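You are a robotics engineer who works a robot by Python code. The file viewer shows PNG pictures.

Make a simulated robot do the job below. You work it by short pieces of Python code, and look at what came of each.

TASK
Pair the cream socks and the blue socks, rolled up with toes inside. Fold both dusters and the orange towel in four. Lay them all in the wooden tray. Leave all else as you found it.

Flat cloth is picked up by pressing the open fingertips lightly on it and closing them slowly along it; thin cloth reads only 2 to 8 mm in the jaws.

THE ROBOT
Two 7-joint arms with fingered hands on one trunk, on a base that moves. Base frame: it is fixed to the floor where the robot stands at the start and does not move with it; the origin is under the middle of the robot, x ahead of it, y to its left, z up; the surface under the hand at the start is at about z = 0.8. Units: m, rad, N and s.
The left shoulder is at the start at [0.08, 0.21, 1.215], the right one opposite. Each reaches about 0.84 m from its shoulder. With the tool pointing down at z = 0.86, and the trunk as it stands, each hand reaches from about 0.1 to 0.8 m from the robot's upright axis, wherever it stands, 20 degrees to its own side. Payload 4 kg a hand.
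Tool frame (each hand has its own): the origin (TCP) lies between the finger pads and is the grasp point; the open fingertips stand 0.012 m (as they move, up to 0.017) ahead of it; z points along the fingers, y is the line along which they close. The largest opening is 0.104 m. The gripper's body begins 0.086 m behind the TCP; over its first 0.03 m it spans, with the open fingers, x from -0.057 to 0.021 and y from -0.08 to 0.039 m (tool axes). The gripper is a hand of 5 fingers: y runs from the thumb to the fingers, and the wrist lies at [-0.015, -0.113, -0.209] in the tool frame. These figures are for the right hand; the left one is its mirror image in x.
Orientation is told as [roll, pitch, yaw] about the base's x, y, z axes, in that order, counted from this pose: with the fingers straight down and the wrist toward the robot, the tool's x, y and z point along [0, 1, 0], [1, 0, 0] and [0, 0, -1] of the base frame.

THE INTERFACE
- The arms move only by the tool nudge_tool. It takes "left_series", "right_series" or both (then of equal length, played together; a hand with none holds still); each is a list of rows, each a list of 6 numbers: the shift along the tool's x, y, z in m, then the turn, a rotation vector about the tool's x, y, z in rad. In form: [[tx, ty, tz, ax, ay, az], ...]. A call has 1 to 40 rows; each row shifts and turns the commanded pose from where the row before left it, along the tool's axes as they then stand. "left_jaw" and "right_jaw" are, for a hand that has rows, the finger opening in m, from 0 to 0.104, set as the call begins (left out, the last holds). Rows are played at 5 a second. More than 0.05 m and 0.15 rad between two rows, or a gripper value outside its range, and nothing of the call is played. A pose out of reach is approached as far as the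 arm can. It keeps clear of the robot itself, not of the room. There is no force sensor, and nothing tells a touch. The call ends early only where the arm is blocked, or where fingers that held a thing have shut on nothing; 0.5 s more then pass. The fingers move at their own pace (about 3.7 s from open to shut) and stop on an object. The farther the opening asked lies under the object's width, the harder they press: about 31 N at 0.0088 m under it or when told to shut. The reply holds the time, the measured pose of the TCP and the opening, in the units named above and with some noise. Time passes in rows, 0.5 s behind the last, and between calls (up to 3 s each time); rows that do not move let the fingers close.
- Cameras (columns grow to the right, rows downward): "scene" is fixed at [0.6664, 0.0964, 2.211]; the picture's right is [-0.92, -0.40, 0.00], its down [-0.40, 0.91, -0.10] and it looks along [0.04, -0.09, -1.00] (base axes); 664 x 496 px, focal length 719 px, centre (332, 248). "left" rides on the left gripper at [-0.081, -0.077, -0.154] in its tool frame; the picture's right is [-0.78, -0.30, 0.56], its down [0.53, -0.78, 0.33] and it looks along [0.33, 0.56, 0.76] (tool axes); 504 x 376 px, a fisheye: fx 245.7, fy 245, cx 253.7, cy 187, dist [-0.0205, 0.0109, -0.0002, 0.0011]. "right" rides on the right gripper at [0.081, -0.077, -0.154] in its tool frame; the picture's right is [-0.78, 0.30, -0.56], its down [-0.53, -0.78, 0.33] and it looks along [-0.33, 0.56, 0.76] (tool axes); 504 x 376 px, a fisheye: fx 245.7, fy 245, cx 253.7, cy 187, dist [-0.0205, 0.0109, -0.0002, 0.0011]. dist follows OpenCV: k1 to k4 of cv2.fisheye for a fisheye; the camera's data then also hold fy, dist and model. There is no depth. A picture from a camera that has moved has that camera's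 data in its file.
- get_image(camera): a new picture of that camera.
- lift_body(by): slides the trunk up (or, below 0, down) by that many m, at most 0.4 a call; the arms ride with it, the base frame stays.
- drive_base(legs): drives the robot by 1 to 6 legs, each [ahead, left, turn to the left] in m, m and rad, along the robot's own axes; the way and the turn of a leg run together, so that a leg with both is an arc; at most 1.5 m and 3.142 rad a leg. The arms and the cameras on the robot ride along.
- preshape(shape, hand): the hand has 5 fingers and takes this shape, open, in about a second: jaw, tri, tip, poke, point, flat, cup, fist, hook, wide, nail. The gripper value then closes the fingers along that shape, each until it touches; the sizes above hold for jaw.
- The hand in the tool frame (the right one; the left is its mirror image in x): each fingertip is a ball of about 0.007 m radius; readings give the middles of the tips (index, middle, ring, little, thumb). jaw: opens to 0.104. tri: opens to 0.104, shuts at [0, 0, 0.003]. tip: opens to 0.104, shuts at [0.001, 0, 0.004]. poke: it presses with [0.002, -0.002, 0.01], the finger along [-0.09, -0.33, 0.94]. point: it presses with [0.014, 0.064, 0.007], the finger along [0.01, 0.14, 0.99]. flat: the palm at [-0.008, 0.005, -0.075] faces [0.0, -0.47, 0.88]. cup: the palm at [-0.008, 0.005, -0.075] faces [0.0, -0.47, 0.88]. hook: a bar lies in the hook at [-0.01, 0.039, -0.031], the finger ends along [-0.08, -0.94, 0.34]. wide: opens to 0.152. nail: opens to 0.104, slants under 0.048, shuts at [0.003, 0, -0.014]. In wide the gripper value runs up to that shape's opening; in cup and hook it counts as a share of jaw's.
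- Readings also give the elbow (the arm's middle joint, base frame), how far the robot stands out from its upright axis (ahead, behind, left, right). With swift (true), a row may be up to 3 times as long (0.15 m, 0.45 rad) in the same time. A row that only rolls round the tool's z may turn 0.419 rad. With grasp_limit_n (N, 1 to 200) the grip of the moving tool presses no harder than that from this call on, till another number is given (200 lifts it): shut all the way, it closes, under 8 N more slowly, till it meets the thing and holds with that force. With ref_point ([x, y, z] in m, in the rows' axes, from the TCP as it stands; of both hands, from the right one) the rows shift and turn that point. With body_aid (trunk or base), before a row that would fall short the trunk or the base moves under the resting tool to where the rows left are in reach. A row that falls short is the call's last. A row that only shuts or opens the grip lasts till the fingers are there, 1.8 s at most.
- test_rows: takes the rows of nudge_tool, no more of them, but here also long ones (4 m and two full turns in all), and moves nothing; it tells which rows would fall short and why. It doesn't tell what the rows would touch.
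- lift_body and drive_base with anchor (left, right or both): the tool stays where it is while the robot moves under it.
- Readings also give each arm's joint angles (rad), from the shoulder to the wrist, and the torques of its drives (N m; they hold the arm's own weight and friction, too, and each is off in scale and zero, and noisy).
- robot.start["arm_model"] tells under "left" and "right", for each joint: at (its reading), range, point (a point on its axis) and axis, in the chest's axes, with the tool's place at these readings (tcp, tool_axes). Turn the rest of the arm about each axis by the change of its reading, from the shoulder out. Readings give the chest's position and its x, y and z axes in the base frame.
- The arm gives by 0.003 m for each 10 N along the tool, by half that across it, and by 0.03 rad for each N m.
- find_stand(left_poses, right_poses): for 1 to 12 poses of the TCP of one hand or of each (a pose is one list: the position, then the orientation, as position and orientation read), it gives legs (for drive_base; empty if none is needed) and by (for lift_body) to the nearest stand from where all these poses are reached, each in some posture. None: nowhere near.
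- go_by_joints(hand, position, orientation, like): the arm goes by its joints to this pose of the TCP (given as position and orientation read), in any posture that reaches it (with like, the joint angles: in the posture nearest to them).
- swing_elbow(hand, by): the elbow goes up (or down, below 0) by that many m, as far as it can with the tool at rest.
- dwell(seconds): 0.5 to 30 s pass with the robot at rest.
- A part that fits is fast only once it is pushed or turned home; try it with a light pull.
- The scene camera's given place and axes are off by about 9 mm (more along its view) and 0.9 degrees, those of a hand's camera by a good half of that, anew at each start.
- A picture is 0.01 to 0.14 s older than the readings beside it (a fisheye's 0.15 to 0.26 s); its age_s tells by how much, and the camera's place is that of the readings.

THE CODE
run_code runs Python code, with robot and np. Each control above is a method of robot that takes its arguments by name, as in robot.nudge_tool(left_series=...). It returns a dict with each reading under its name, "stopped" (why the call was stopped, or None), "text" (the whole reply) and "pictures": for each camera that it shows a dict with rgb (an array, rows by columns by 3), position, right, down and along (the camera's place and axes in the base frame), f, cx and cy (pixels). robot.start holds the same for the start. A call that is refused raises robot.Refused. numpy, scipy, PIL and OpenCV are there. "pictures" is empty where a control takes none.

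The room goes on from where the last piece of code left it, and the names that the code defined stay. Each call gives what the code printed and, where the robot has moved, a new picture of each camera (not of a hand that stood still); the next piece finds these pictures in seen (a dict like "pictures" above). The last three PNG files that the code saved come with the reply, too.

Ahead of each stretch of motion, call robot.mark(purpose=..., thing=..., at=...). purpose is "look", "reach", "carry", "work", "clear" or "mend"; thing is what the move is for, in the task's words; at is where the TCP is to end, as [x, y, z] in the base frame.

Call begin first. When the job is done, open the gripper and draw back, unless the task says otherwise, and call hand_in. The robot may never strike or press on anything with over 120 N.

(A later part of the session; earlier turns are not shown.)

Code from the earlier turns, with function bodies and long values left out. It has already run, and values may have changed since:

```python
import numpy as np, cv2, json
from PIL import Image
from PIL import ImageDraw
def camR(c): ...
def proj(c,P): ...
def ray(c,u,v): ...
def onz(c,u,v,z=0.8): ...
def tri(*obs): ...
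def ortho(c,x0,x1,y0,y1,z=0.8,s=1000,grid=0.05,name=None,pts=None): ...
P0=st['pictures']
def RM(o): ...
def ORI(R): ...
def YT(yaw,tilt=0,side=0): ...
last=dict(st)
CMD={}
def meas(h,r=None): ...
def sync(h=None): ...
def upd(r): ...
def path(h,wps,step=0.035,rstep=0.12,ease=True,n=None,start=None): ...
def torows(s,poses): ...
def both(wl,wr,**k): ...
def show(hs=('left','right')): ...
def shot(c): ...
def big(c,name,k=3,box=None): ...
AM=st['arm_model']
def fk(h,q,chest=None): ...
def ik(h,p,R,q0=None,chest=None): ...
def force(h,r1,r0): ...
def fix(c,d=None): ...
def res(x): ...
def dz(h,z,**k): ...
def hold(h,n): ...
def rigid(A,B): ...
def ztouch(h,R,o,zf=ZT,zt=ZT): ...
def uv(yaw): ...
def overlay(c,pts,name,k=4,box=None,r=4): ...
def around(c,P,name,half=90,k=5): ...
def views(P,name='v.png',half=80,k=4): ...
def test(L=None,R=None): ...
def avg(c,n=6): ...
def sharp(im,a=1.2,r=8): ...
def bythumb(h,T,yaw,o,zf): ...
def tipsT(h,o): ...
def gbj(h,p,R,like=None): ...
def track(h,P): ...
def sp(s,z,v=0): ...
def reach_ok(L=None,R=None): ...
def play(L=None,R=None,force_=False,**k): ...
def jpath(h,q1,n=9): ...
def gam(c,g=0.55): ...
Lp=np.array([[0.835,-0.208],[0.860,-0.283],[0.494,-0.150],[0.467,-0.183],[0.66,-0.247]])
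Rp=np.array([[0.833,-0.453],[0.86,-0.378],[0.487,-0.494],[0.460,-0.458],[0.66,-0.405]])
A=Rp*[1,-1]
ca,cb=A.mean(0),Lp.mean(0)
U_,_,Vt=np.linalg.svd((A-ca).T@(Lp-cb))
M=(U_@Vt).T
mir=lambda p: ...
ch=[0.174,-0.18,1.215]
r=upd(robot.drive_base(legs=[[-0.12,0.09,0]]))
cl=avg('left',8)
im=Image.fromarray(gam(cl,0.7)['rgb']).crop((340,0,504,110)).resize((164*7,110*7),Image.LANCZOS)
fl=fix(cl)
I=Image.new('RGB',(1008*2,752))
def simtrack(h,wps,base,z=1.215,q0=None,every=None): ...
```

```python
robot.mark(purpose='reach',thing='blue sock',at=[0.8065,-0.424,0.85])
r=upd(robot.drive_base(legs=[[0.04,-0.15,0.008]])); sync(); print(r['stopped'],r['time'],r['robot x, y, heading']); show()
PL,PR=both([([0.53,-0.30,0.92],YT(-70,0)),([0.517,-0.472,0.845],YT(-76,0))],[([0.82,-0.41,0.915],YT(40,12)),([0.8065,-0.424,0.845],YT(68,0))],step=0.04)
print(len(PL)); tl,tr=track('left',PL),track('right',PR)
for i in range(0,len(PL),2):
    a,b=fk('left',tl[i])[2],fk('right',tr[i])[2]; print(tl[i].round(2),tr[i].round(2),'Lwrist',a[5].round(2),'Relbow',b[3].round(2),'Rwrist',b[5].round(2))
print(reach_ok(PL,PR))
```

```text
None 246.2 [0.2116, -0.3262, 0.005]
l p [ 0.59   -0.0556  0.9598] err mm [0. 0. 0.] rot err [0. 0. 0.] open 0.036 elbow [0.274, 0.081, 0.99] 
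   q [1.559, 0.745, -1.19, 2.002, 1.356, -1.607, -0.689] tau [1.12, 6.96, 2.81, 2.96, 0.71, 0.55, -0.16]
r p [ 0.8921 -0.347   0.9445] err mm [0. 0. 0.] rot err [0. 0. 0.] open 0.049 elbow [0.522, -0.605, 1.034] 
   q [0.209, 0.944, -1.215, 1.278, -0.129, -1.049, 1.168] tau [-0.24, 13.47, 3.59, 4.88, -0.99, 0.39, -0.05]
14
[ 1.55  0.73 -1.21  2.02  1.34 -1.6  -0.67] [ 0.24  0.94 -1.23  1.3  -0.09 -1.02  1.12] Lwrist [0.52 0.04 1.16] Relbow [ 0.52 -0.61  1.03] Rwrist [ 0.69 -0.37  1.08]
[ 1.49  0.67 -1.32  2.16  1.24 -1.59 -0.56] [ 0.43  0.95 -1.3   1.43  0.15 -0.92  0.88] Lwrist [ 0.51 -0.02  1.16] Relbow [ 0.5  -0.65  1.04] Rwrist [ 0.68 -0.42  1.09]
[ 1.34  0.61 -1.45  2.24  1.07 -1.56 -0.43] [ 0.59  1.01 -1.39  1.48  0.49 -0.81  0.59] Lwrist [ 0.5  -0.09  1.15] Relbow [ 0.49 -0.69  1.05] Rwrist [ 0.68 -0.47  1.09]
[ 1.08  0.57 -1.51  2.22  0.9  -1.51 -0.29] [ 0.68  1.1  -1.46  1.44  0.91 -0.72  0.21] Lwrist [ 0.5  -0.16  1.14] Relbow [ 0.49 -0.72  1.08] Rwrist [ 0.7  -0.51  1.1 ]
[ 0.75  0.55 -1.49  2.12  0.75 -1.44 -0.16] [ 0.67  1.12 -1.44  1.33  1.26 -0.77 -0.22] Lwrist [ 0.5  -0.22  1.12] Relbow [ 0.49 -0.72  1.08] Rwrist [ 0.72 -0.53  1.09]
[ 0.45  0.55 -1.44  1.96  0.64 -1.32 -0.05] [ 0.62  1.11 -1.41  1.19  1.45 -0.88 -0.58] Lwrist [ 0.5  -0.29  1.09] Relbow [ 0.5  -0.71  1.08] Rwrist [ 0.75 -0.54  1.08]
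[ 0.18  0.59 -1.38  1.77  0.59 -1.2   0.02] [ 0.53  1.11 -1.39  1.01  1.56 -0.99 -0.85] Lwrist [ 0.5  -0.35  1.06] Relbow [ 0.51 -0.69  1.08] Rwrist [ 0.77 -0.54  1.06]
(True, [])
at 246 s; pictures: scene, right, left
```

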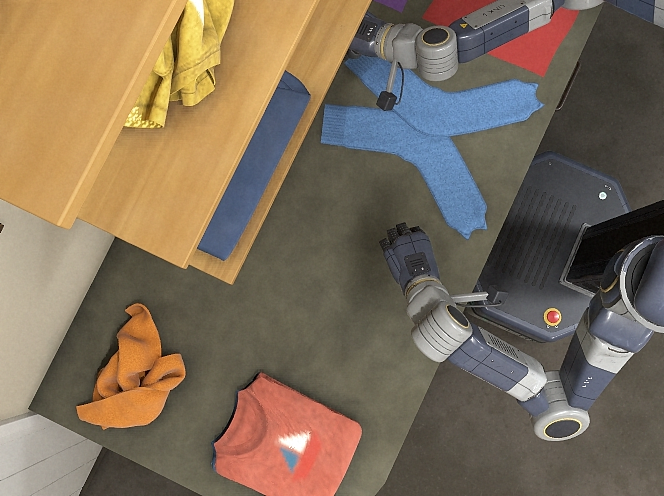

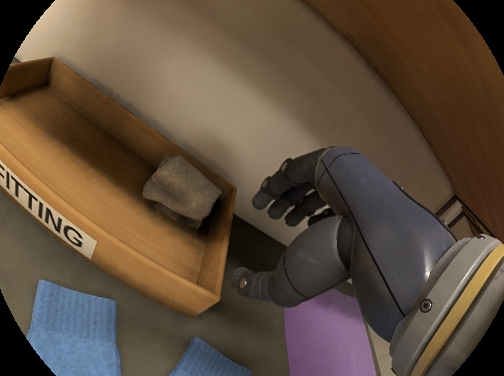

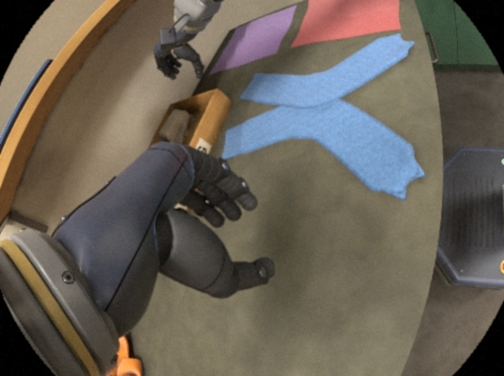

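```python
robot.mark(purpose='reach',thing='blue sock',at=[0.8065,-0.424,0.83])
PL,PR=both([([0.53,-0.30,0.92],YT(-70,0)),([0.517,-0.468,0.855],YT(-76,0)),([0.517,-0.472,0.83],YT(-76,0),0.02)],[([0.82,-0.41,0.915],YT(40,12)),([0.8065,-0.424,0.855],YT(66,0)),([0.8065,-0.424,0.83],YT(68,0),0.02)],step=0.04)
play(PL,PR,lj=0.032,rj=0.032,grasp_limit_n=12)
cl=avg('left',4); cr=avg('right',3)
def tipsW(h,z=None):
    p,R=meas(h); T=np.array(last[h+'_fingertips'])@R.T+p
    if z is not None: T[:,2]=z
    return T
def ov(c,pts,P,half=80,k=4):
    c=fix(c); u,v=proj(c,np.array(P)); H,W=c['rgb'].shape[:2]; u=int(np.clip(u,half,W-half)); v=int(np.clip(v,half,H-half))
    im=Image.fromarray(c['rgb']).crop((u-half,v-half,u+half,v+half)).resize((2*half*k,2*half*k),Image.LANCZOS); d=ImageDraw.Draw(im)
    for p in pts:
        a,b=(proj(c,np.array(p))-[u-half,v-half])*k; d.ellipse([a-5,b-5,a+5,b+5],outline=(255,255,0),width=2)
    return im
def row(ims,name):
    I=Image.new('RGB',(sum(m.width for m in ims),max(m.height for m in ims))); x=0
    for m in ims: I.paste(m,(x,0)); x+=m.width
    I.save(name)
row([ov(cl,tipsW('left',0.803),CMD['left'][0]-[0,0,0.02]),ov(cr,tipsW('right',0.803),CMD['right'][0]-[0,0,0.02])],'v.png')
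```

```text
t 250.2 rows 15 wall 4
l p [ 0.5165 -0.4721  0.8304] err mm [-0.5 -0.1  0.4] rot err [-0.1  0.1  0.2] open 0.0313 elbow [0.442, -0.074, 0.959] 
   q [0.15, 0.559, -1.379, 1.71, 0.557, -1.141, 0.007] tau [0.75, 6.32, 2.3, 5.28, -0.02, 0.74, -0.17]
r p [ 0.8062 -0.4239  0.8298] err mm [-0.3  0.1 -0.2] rot err [0.1 0.1 0. ] open 0.0335 elbow [0.516, -0.683, 1.078] 
   q [0.504, 1.107, -1.429, 0.96, 1.618, -0.965, -0.923] tau [-0.36, 14.02, 4.31, 3.65, 0.55, 0.5, -0.05]
at 250 s; pictures: scene, right, left, v.png
```

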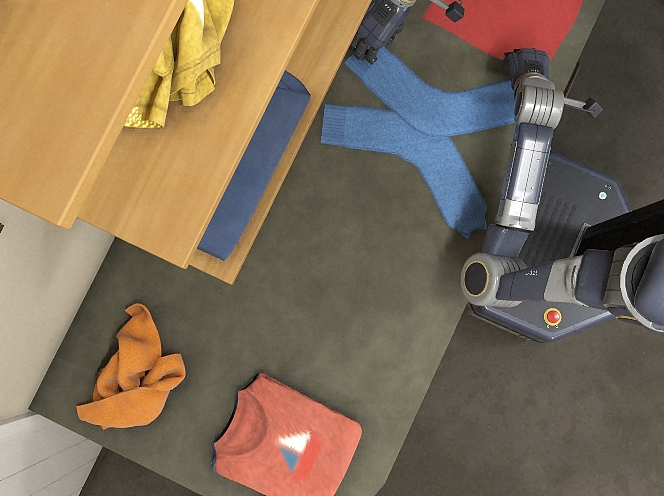

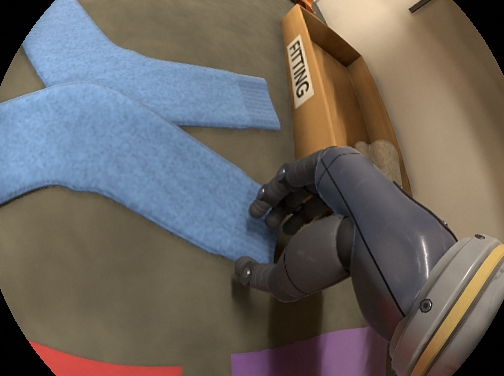

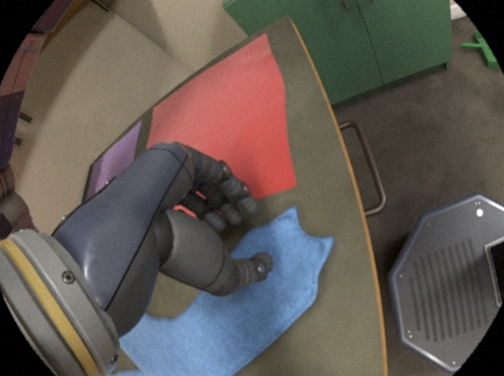

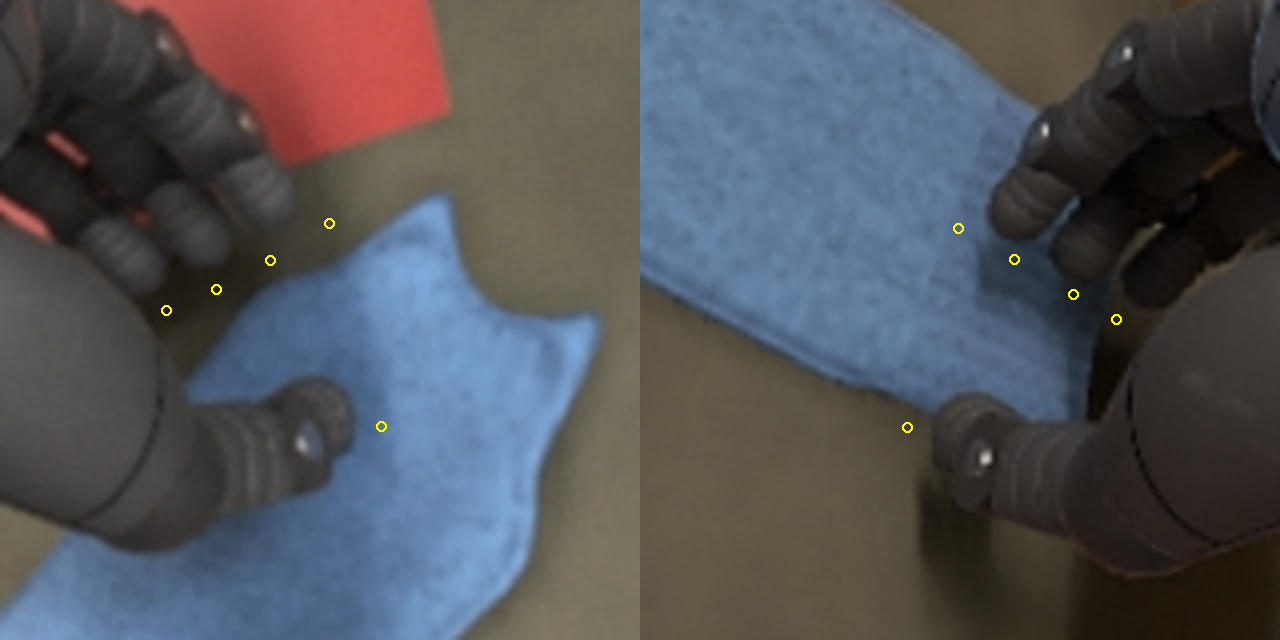

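```python
robot.mark(purpose='reach',thing='blue sock',at=[0.8065,-0.424,0.8115])
PL,PR=both([([0.517,-0.469,0.8115],YT(-76,-2))],[([0.807,-0.423,0.8115],YT(68,2))],step=0.006)
play(PL,PR)
play(hold('left',8),hold('right',8),lj=0,rj=0)
cl=avg('left',4); cr=avg('right',3)
row([ov(cl,[],CMD['left'][0]),ov(cr,[],CMD['right'][0])],'v.png')
```

```text
t 251.9 rows 6 wall 4
l p [ 0.5168 -0.4694  0.8127] err mm [-0.2 -0.4  1.2] rot err [0.1 0.2 0.1] open 0.0313 elbow [0.442, -0.077, 0.958] 
   q [0.134, 0.557, -1.384, 1.66, 0.555, -1.136, -0.002] tau [0.88, 6.86, 2.34, 4.33, 0.07, 0.61, -0.24]
r p [ 0.8064 -0.4228  0.8131] err mm [-0.6  0.2  1.6] rot err [ 0.  -0.3  0. ] open 0.0335 elbow [0.511, -0.681, 1.069] 
   q [0.508, 1.07, -1.438, 0.929, 1.658, -0.918, -0.997] tau [-1.12, 13.77, 3.46, 2.95, 0.44, 0.15, -0.02]
t 255.4 rows 8 wall 28
l p [ 0.5165 -0.4687  0.8129] err mm [-0.5  0.3  1.4] rot err [0.3 0.2 0.1] open 0.0 elbow [0.442, -0.077, 0.958] 
   q [0.134, 0.557, -1.384, 1.66, 0.555, -1.138, -0.002] tau [0.45, 6.3, 2.47, 4.45, 0.12, 0.73, -0.13]
r p [ 0.8062 -0.4222  0.8141] err mm [-0.8  0.8  2.6] rot err [ 0.1 -0.2  0. ] open 0.0 elbow [0.512, -0.681, 1.069] 
   q [0.506, 1.072, -1.438, 0.929, 1.658, -0.922, -0.995] tau [0.07, 12.5, 3.03, 2.76, 0.15, 0.29, -0.05]
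at 255 s; pictures: scene, right, left, v.png
```

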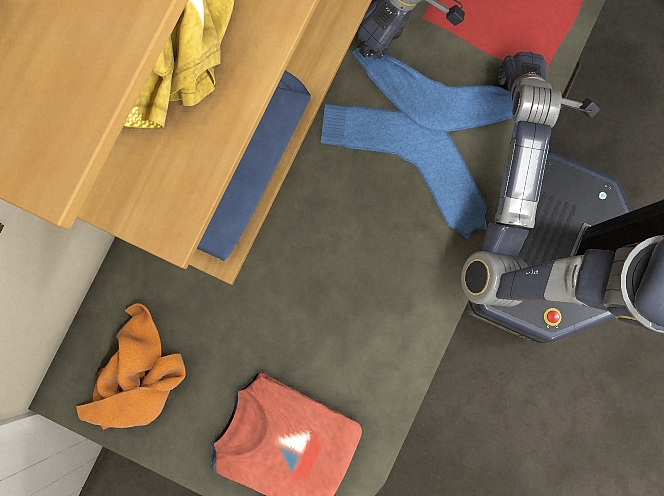

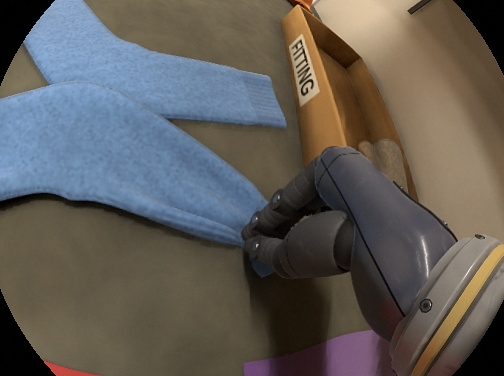

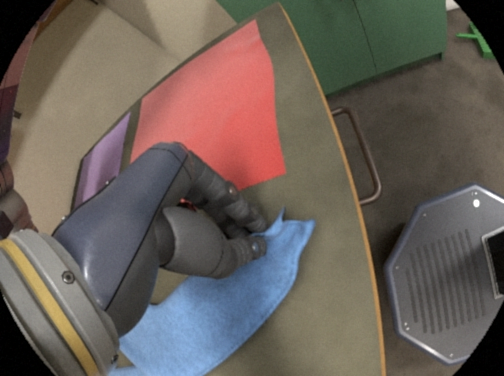

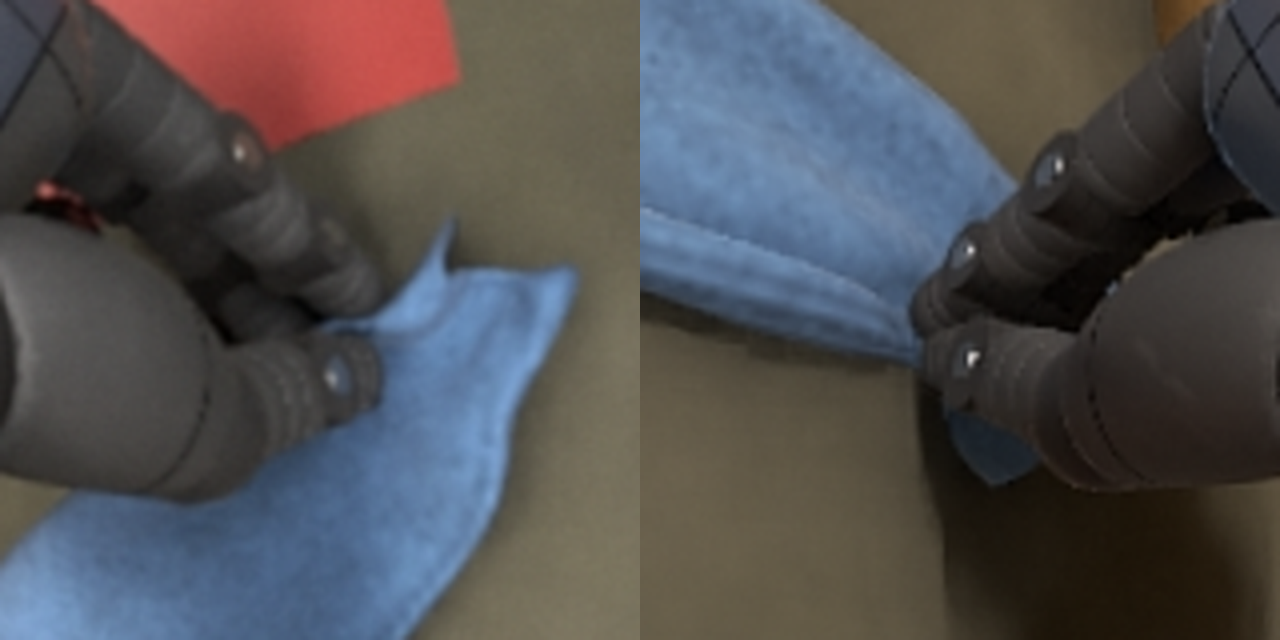

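```python
robot.mark(purpose='carry',thing='blue sock',at=[0.80,-0.345,0.932])
PL,PR=both([([0.514,-0.452,0.885],YT(-78,0)),([0.511,-0.405,0.95],YT(-80,0)),([0.512,-0.345,0.975],YT(-83,0))],[([0.803,-0.412,0.865],YT(70,8)),([0.80,-0.385,0.912],YT(72,18)),([0.80,-0.345,0.932],YT(75,24))],step=0.022)
tl,tr=track('left',PL),track('right',PR)
for i in range(0,len(PL),3):
    a,b=fk('left',tl[i])[2],fk('right',tr[i])[2]; print(tl[i].round(2),tr[i].round(2),'Lwrist',a[5].round(2),'Relbow',b[3].round(2),'Rwrist',b[5].round(2))
play(PL,PR)
```

```text
[ 0.14  0.56 -1.38  1.67  0.57 -1.14 -0.01] [ 0.5   1.07 -1.43  0.91  1.67 -0.93 -1.01] Lwrist [ 0.51 -0.36  1.03] Relbow [ 0.51 -0.68  1.07] Rwrist [ 0.77 -0.54  1.02]
[ 0.17  0.63 -1.34  1.81  0.65 -1.26 -0.  ] [ 0.55  1.09 -1.39  1.    1.7  -0.96 -1.01] Lwrist [ 0.51 -0.34  1.08] Relbow [ 0.51 -0.69  1.07] Rwrist [ 0.77 -0.55  1.05]
[ 0.22  0.7  -1.27  1.95  0.77 -1.41  0.  ] [ 0.59  1.09 -1.34  1.08  1.77 -0.97 -1.04] Lwrist [ 0.51 -0.32  1.13] Relbow [ 0.5  -0.7   1.07] Rwrist [ 0.76 -0.56  1.07]
[ 0.34  0.75 -1.21  2.08  0.92 -1.53 -0.05] [ 0.57  1.06 -1.27  1.1   1.83 -0.97 -1.1 ] Lwrist [ 0.51 -0.27  1.17] Relbow [ 0.5  -0.69  1.06] Rwrist [ 0.76 -0.55  1.08]
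[ 0.49  0.74 -1.18  2.15  1.04 -1.6  -0.16] [ 0.52  1.05 -1.23  1.08  1.88 -0.96 -1.14] Lwrist [ 0.51 -0.23  1.18] Relbow [ 0.51 -0.68  1.06] Rwrist [ 0.77 -0.53  1.08]
t 258.5 rows 13 wall 18
l p [ 0.5121 -0.3451  0.9756] err mm [ 0.1 -0.1  0.6] rot err [-0.1 -0.  -0. ] open 0.0 elbow [0.457, -0.008, 0.99] 
   q [0.487, 0.749, -1.18, 2.157, 1.04, -1.6, -0.141] tau [0.9, 6.1, 2.35, 2.85, 0.28, 0.67, -0.12]
r p [ 0.7996 -0.3443  0.9322] err mm [-0.4  0.7  0.2] rot err [ 0.   0.1 -0.2] open 0.0 elbow [0.503, -0.681, 1.056] 
   q [0.527, 1.037, -1.22, 1.108, 1.848, -0.962, -1.119] tau [-0.1, 14.14, 4.52, 4.82, 0.81, 0.51, 0.02]
at 258 s; pictures: scene, right, left
```

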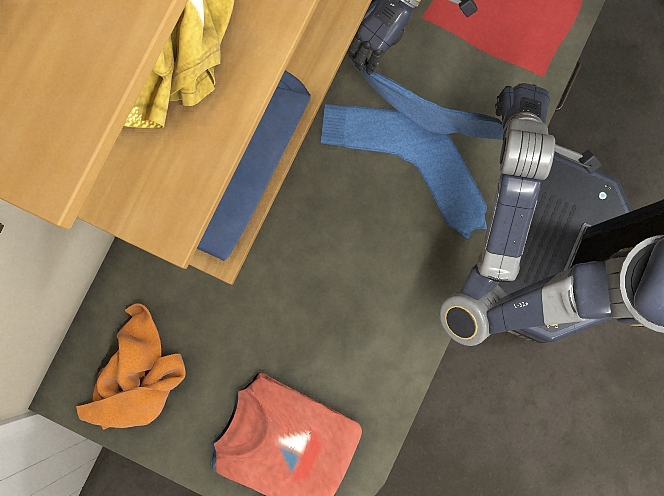

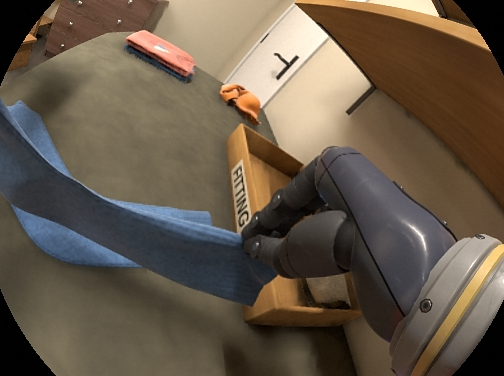

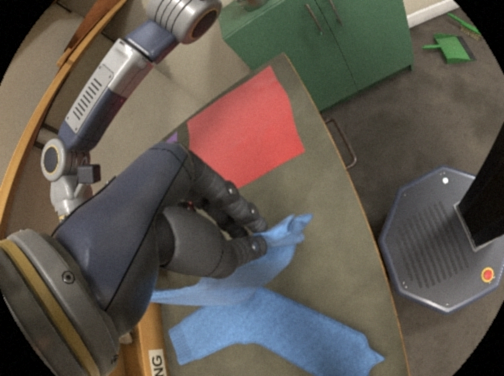

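```python
cl=avg('left',6); cr=avg('right',4); sc=avg('scene',4)
def crop(c,box,k,g=0.75,grid=20):
    im=Image.fromarray(gam(c,g)['rgb']).crop(box); im=im.resize((im.width*k,im.height*k),Image.LANCZOS); d=ImageDraw.Draw(im,'RGBA')
    if grid:
        for u in range(int(np.ceil(box[0]/grid))*grid,box[2],grid): d.line([((u-box[0])*k,0),((u-box[0])*k,8)],fill=(255,255,0,255)); d.text(((u-box[0])*k+2,8),str(u),fill=(255,255,0,255))
        for v in range(int(np.ceil(box[1]/grid))*grid,box[3],grid): d.line([(0,(v-box[1])*k),(8,(v-box[1])*k)],fill=(255,255,0,255)); d.text((10,(v-box[1])*k-4),str(v),fill=(255,255,0,255))
    return im
crop(sc,(330,40,540,200),6).save('a.png'); crop(cr,(0,80,290,330),4).save('b.png'); crop(cl,(140,190,400,376),5).save('c.png')
```

```text
at 259 s; pictures: a.png, b.png, c.png
```

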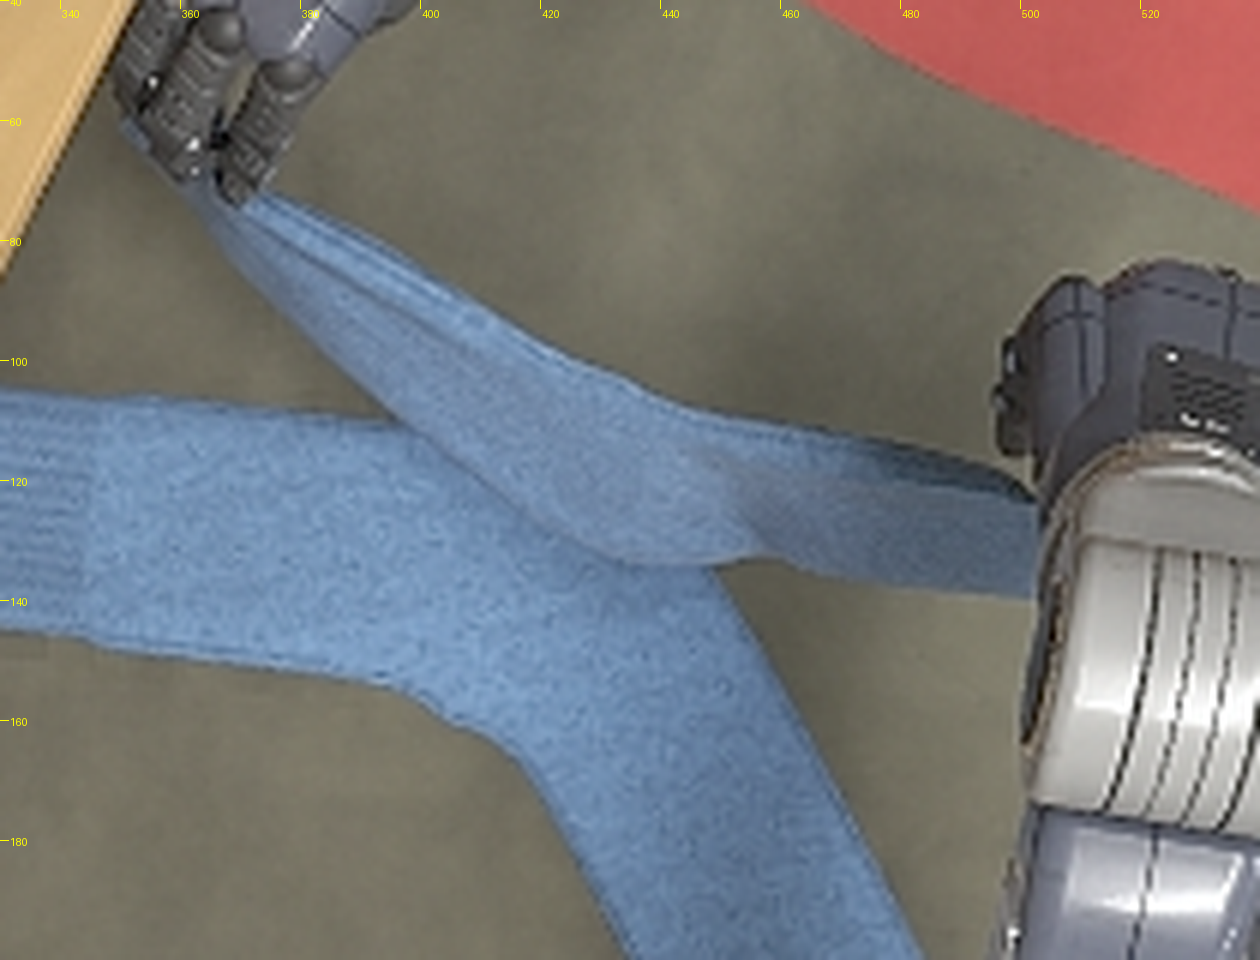

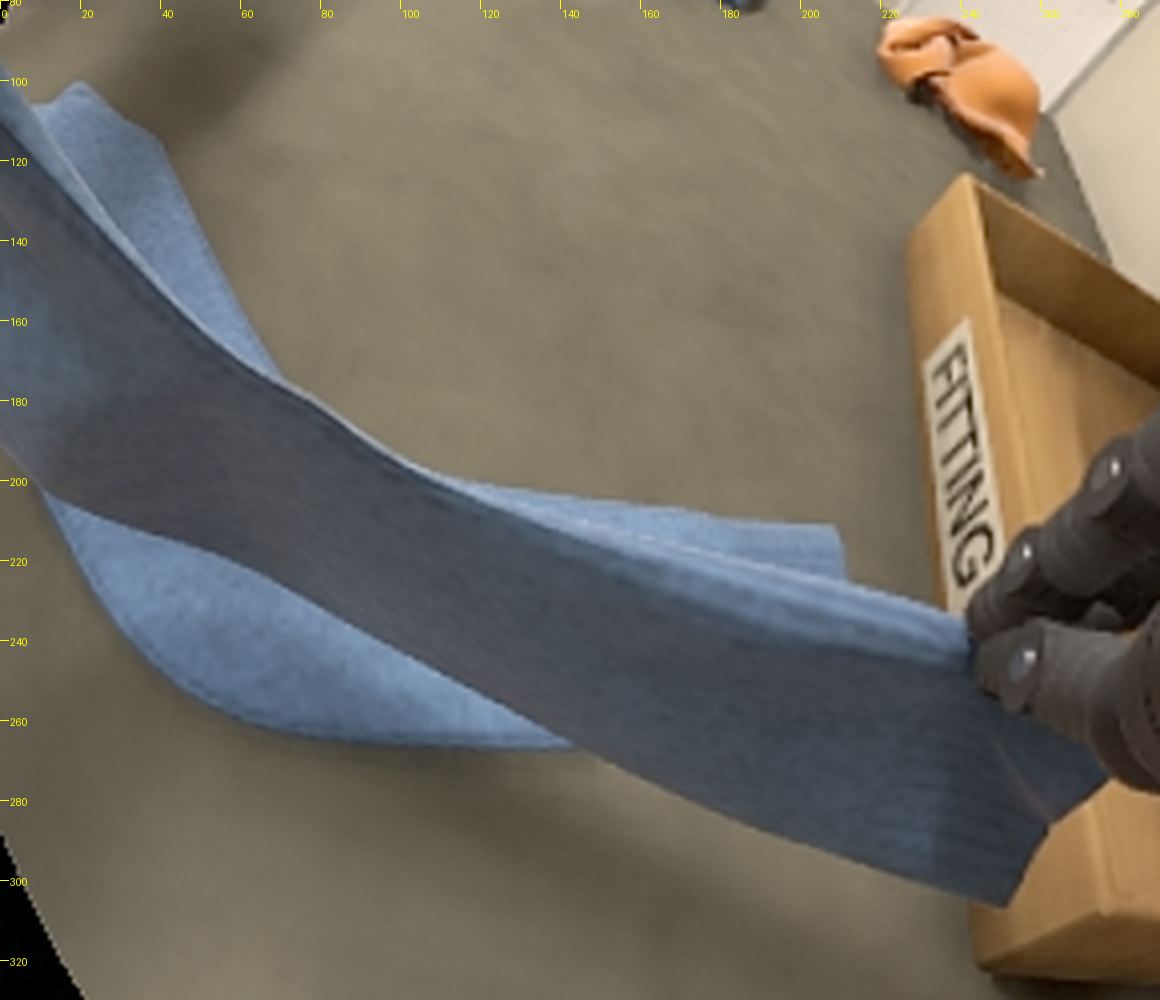

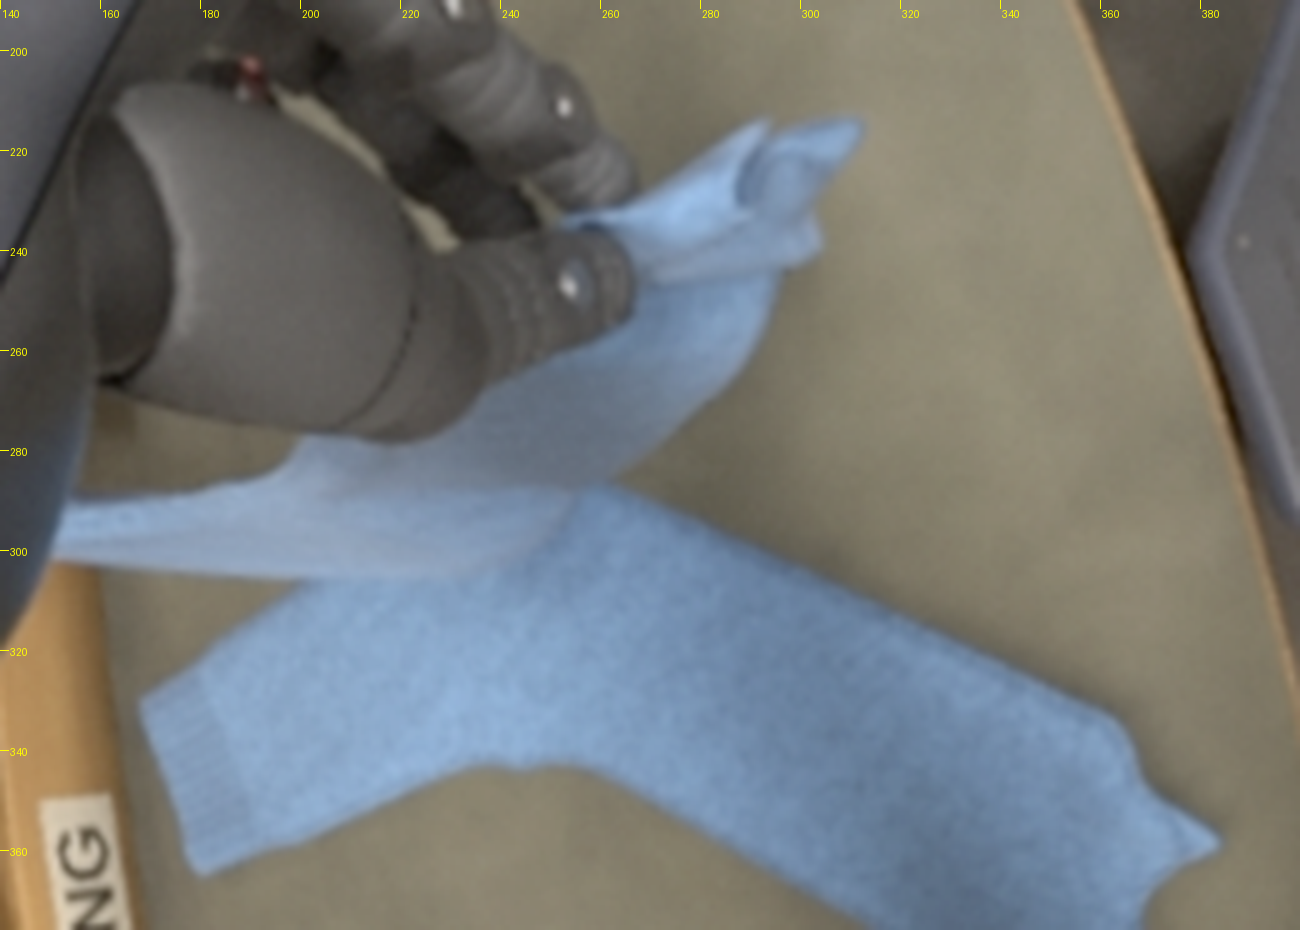

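```python
fl,fr,fs=fix(cl),fix(cr),fix(sc)
print('heel',tri((fs,436,134),(fl,234,305)),tri((fs,436,134),(fr,12,203)),tri((fs,436,134),(fl,240,303),(fr,12,203)))
print('inner',tri((fs,445,108),(fl,198,281),(fr,62,170)))
print('cuff low corner ray', [onz(fr,252,306,z).round(3) for z in (0.86,0.87,0.88)])
for p in [(0.66,-0.405),(0.66,-0.31)]:
    print(np.linalg.norm(np.array(p)-[0.517,-0.46]),np.linalg.norm(np.array(p)-[0.807,-0.423]))
```

```text
heel (array([ 0.63555065, -0.30588413,  0.85351952]), [array([ 0.1, -0.6]), array([0.5, 0.7])]) (array([ 0.61716068, -0.3200944 ,  0.82924822]), [array([ 9.9, -0.2]), array([18. ,  2.7])]) (array([ 0.62275519, -0.31674578,  0.84276398]), [array([ 7.6, -1.6]), array([ 4.9, -6.5]), array([24.2, -6.4])])
inner (array([ 0.64490131, -0.33869372,  0.9108121 ]), [array([-2.2, -0.5]), array([-1.8,  2.1]), array([-9.7,  0.7])])
cuff low corner ray [array([ 0.849, -0.374,  0.86 ]), array([ 0.84 , -0.379,  0.87 ]), array([ 0.831, -0.383,  0.88 ])]
0.15321227104902532 0.14809794056636982
0.2072414051293805 0.18541305239923106
at 259 s; pictures: none, as the robot has not moved
```

```python
robot.mark(purpose='carry',thing='blue sock',at=[0.798,-0.355,0.885])
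PL,PR=both([([0.511,-0.37,0.95],YT(-84,22)),([0.514,-0.355,0.925],YT(-86,35))],[([0.795,-0.368,0.908],YT(76,14)),([0.797,-0.355,0.885],YT(78,5))],step=0.012,rstep=0.09)
tl,tr=track('left',PL),track('right',PR)
for i in range(0,len(PL),2):
    a,b=fk('left',tl[i])[2],fk('right',tr[i])[2]; print(tl[i].round(2),tr[i].round(2),'Lwrist',a[5].round(2),'Lelbow',a[3].round(2),'Rwrist',b[5].round(3))
play(PL,PR)
cl=avg('left',4); cr=avg('right',3); sc=avg('scene',3)
row([crop(sc,(330,40,540,200),4),crop(cr,(0,100,290,330),3)],'a.png'); crop(cl,(140,150,440,376),4).save('c.png')
```

```text
[ 0.51  0.72 -1.19  2.15  1.03 -1.57 -0.17] [ 0.52  1.04 -1.22  1.09  1.85 -0.98 -1.13] Lwrist [ 0.51 -0.23  1.18] Lelbow [ 0.45 -0.01  0.98] Rwrist [ 0.766 -0.533  1.078]
[ 0.64  0.56 -1.27  2.16  1.   -1.45 -0.33] [ 0.53  1.07 -1.26  1.09  1.82 -1.   -1.1 ] Lwrist [ 0.51 -0.21  1.15] Lelbow [ 0.4  -0.01  0.96] Rwrist [ 0.767 -0.536  1.082]
[ 0.95  0.32 -1.44  2.15  1.02 -1.37 -0.63] [ 0.51  1.11 -1.3   1.07  1.78 -1.02 -1.05] Lwrist [ 0.51 -0.19  1.11] Lelbow [ 0.33 -0.03  0.93] Rwrist [ 0.771 -0.527  1.084]
[ 1.43  0.37 -1.86  2.07  1.27 -1.17 -0.91] [ 0.44  1.15 -1.34  1.01  1.74 -1.03 -1.01] Lwrist [ 0.51 -0.16  1.06] Lelbow [ 0.29 -0.    0.94] Rwrist [ 0.779 -0.504  1.085]
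[ 1.59  0.42 -1.99  2.    1.47 -1.1  -1.12] [ 0.39  1.17 -1.36  0.97  1.72 -1.04 -0.99] Lwrist [ 0.51 -0.14  1.03] Lelbow [0.27 0.01 0.94] Rwrist [ 0.784 -0.487  1.084]
t 261.8 rows 9 wall 17
l p [ 0.5134 -0.3557  0.9257] err mm [-0.6 -0.7  0.7] rot err [0.1 0.3 0.2] open 0.0 elbow [0.267, 0.01, 0.944] 
   q [1.611, 0.412, -2.018, 2.012, 1.449, -1.101, -1.107] tau [1.05, 1.68, 1.14, 5.41, 1.08, 0.55, -0.09]
r p [ 0.7969 -0.3539  0.8855] err mm [-0.1  1.1  0.5] rot err [ 0.4 -0.2 -0.3] open 0.0 elbow [0.537, -0.663, 1.095] 
   q [0.403, 1.171, -1.375, 0.991, 1.726, -1.021, -0.981] tau [-0.31, 14.58, 4.53, 3.31, 0.71, 0.51, -0.05]
at 262 s; pictures: scene, right, left, a.png, c.png
```

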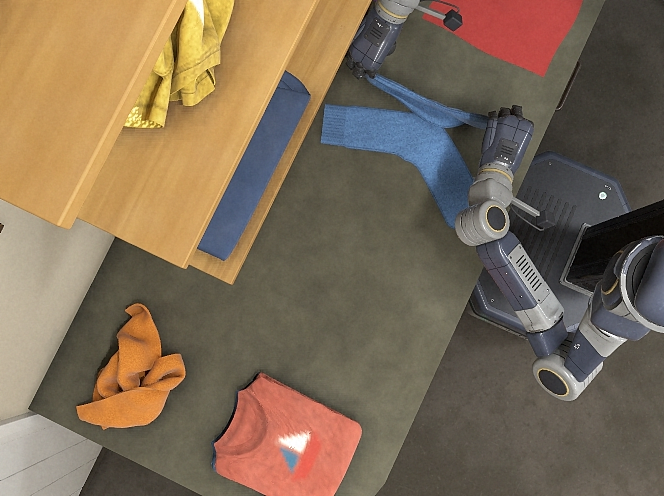

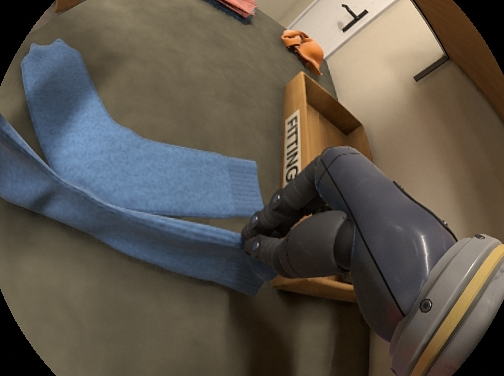

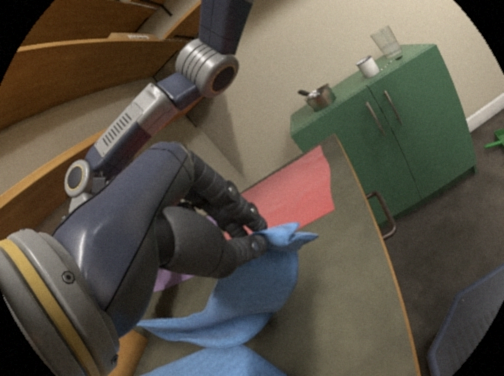

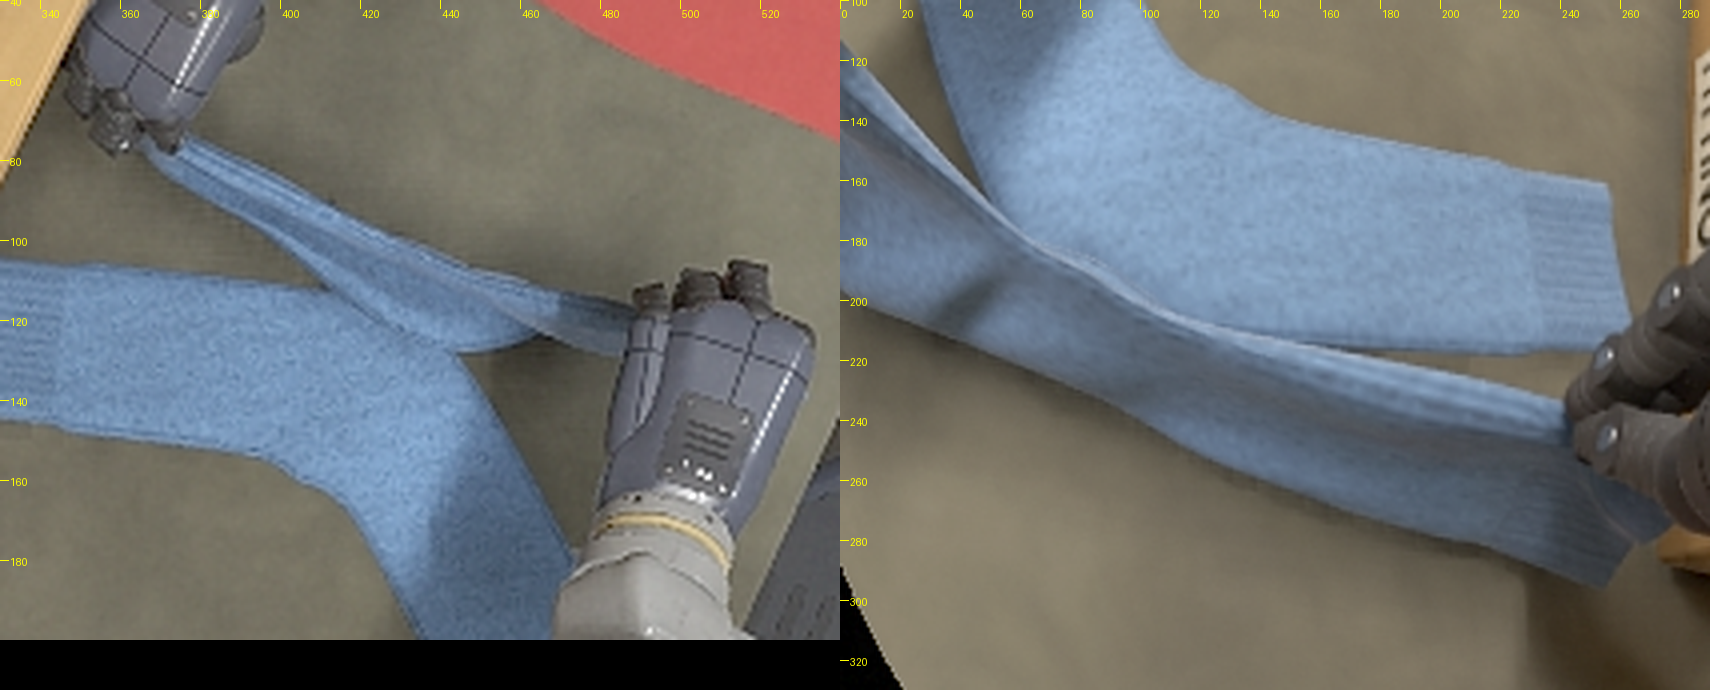

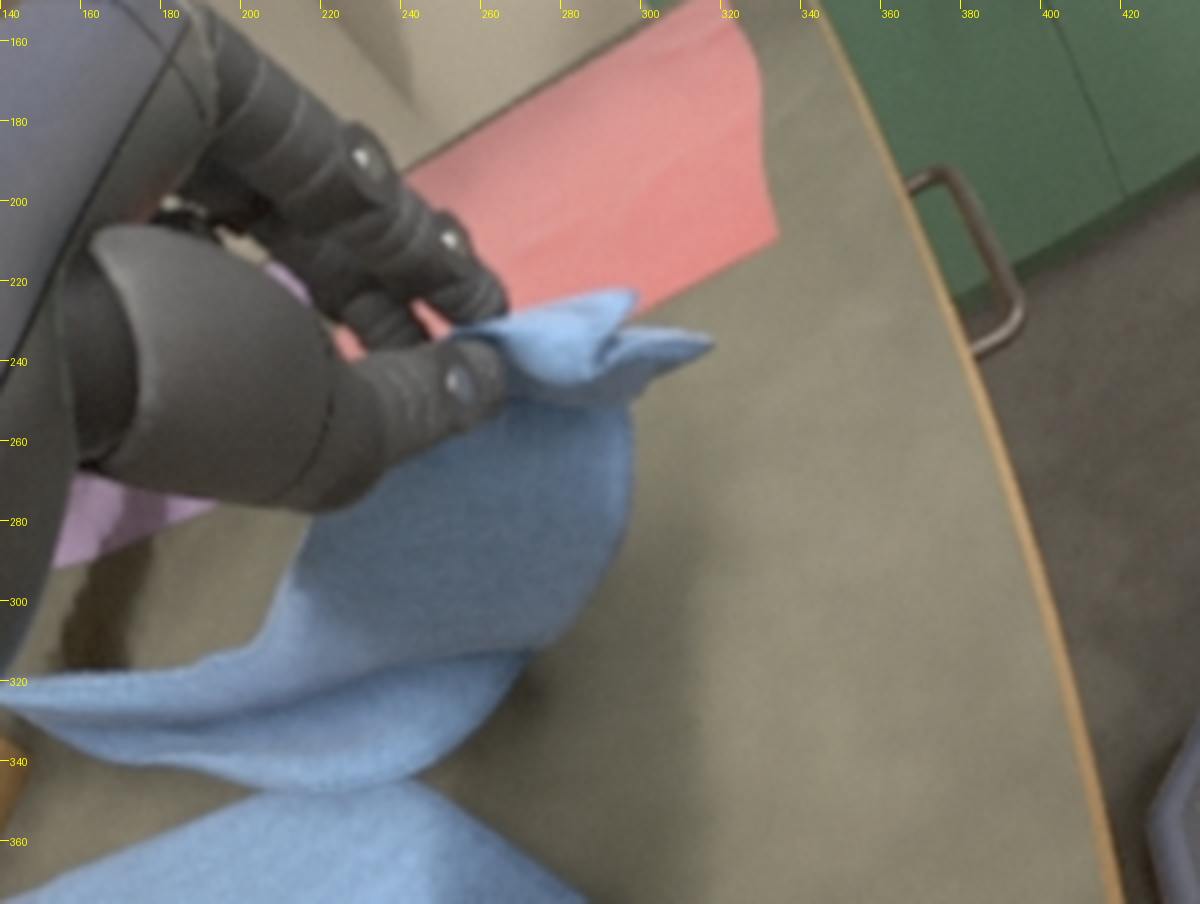

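```python
robot.mark(purpose='carry',thing='blue sock',at=[0.807,-0.245,0.838])
PL,PR=both([([0.516,-0.305,0.94],YT(-86,26)),([0.519,-0.25,0.912],YT(-87,18)),([0.521,-0.205,0.868],YT(-88,10)),([0.522,-0.185,0.84],YT(-88,6))],
           [([0.80,-0.315,0.897],YT(79,3)),([0.804,-0.278,0.876],YT(80,0)),([0.806,-0.254,0.853],YT(80,0)),([0.807,-0.243,0.836],YT(80,0))],step=0.016,rstep=0.09)
tl,tr=track('left',PL),track('right',PR)
for i in range(0,len(PL),2):
    a,b=fk('left',tl[i])[2],fk('right',tr[i])[2]; print(tl[i].round(2),tr[i].round(2),'Lwrist',a[5].round(2),'Lelbow',a[3].round(2),'Rwrist',b[5].round(3))
play(PL,PR)
cl=avg('left',4); cr=avg('right',3); sc=avg('scene',3)
ortho(fix(sc),0.42,0.92,-0.5,-0.05,z=0.806,s=2000,name='o.png')
```

```text
[ 1.59  0.41 -1.97  2.01  1.45 -1.13 -1.1 ] [ 0.38  1.18 -1.37  0.97  1.73 -1.03 -0.99] Lwrist [ 0.51 -0.14  1.04] Lelbow [0.27 0.01 0.94] Rwrist [ 0.785 -0.483  1.086]
[ 1.53  0.45 -1.84  2.07  1.43 -1.22 -1.01] [ 0.33  1.21 -1.37  0.95  1.73 -1.03 -0.95] Lwrist [ 0.52 -0.12  1.06] Lelbow [0.28 0.02 0.95] Rwrist [ 0.787 -0.463  1.095]
[ 1.49  0.52 -1.75  2.1   1.43 -1.3  -0.96] [ 0.27  1.23 -1.38  0.91  1.72 -1.03 -0.93] Lwrist [ 0.52 -0.11  1.08] Lelbow [0.28 0.04 0.96] Rwrist [ 0.791 -0.442  1.1  ]
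[ 1.51  0.57 -1.73  2.08  1.45 -1.34 -0.99] [ 0.2   1.24 -1.38  0.85  1.72 -1.02 -0.92] Lwrist [ 0.52 -0.09  1.08] Lelbow [0.28 0.05 0.97] Rwrist [ 0.794 -0.42   1.097]
[ 1.54  0.61 -1.74  2.05  1.45 -1.37 -1.04] [ 0.13  1.24 -1.38  0.78  1.72 -1.01 -0.93] Lwrist [ 0.53 -0.07  1.07] Lelbow [0.28 0.06 0.97] Rwrist [ 0.798 -0.398  1.088]
[ 1.57  0.65 -1.77  2.01  1.43 -1.38 -1.08] [ 0.06  1.23 -1.38  0.7   1.72 -1.   -0.95] Lwrist [ 0.53 -0.06  1.07] Lelbow [0.27 0.07 0.98] Rwrist [ 0.8   -0.382  1.077]
[ 1.59  0.67 -1.8   1.98  1.39 -1.38 -1.13] [ 0.    1.21 -1.37  0.63  1.73 -0.97 -0.98] Lwrist [ 0.53 -0.06  1.05] Lelbow [0.27 0.07 0.98] Rwrist [ 0.801 -0.369  1.062]
[ 1.61  0.68 -1.84  1.94  1.35 -1.37 -1.17] [-0.05  1.2  -1.36  0.56  1.74 -0.95 -1.02] Lwrist [ 0.53 -0.05  1.04] Lelbow [0.26 0.08 0.99] Rwrist [ 0.802 -0.359  1.048]
t 266.1 rows 16 wall 34
l p [ 0.5213 -0.1849  0.841 ] err mm [-0.7  0.1  1. ] rot err [0.2 0.  0.2] open 0.0 elbow [0.261, 0.074, 0.986] 
   q [1.625, 0.681, -1.854, 1.95, 1.332, -1.375, -1.161] tau [0.56, 4.33, 2.36, 4.3, 0.94, 0.34, -0.1]
r p [ 0.8067 -0.2429  0.8371] err mm [-0.3  0.1  1.1] rot err [ 0.3 -0.  -0. ] open 0.0 elbow [0.569, -0.545, 1.099] 
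   q [-0.04, 1.187, -1.34, 0.579, 1.719, -0.951, -1.009] tau [-0.43, 16.4, 3.14, 2.71, 0.61, 0.36, -0.09]
at 266 s; pictures: scene, right, left, o.png
```

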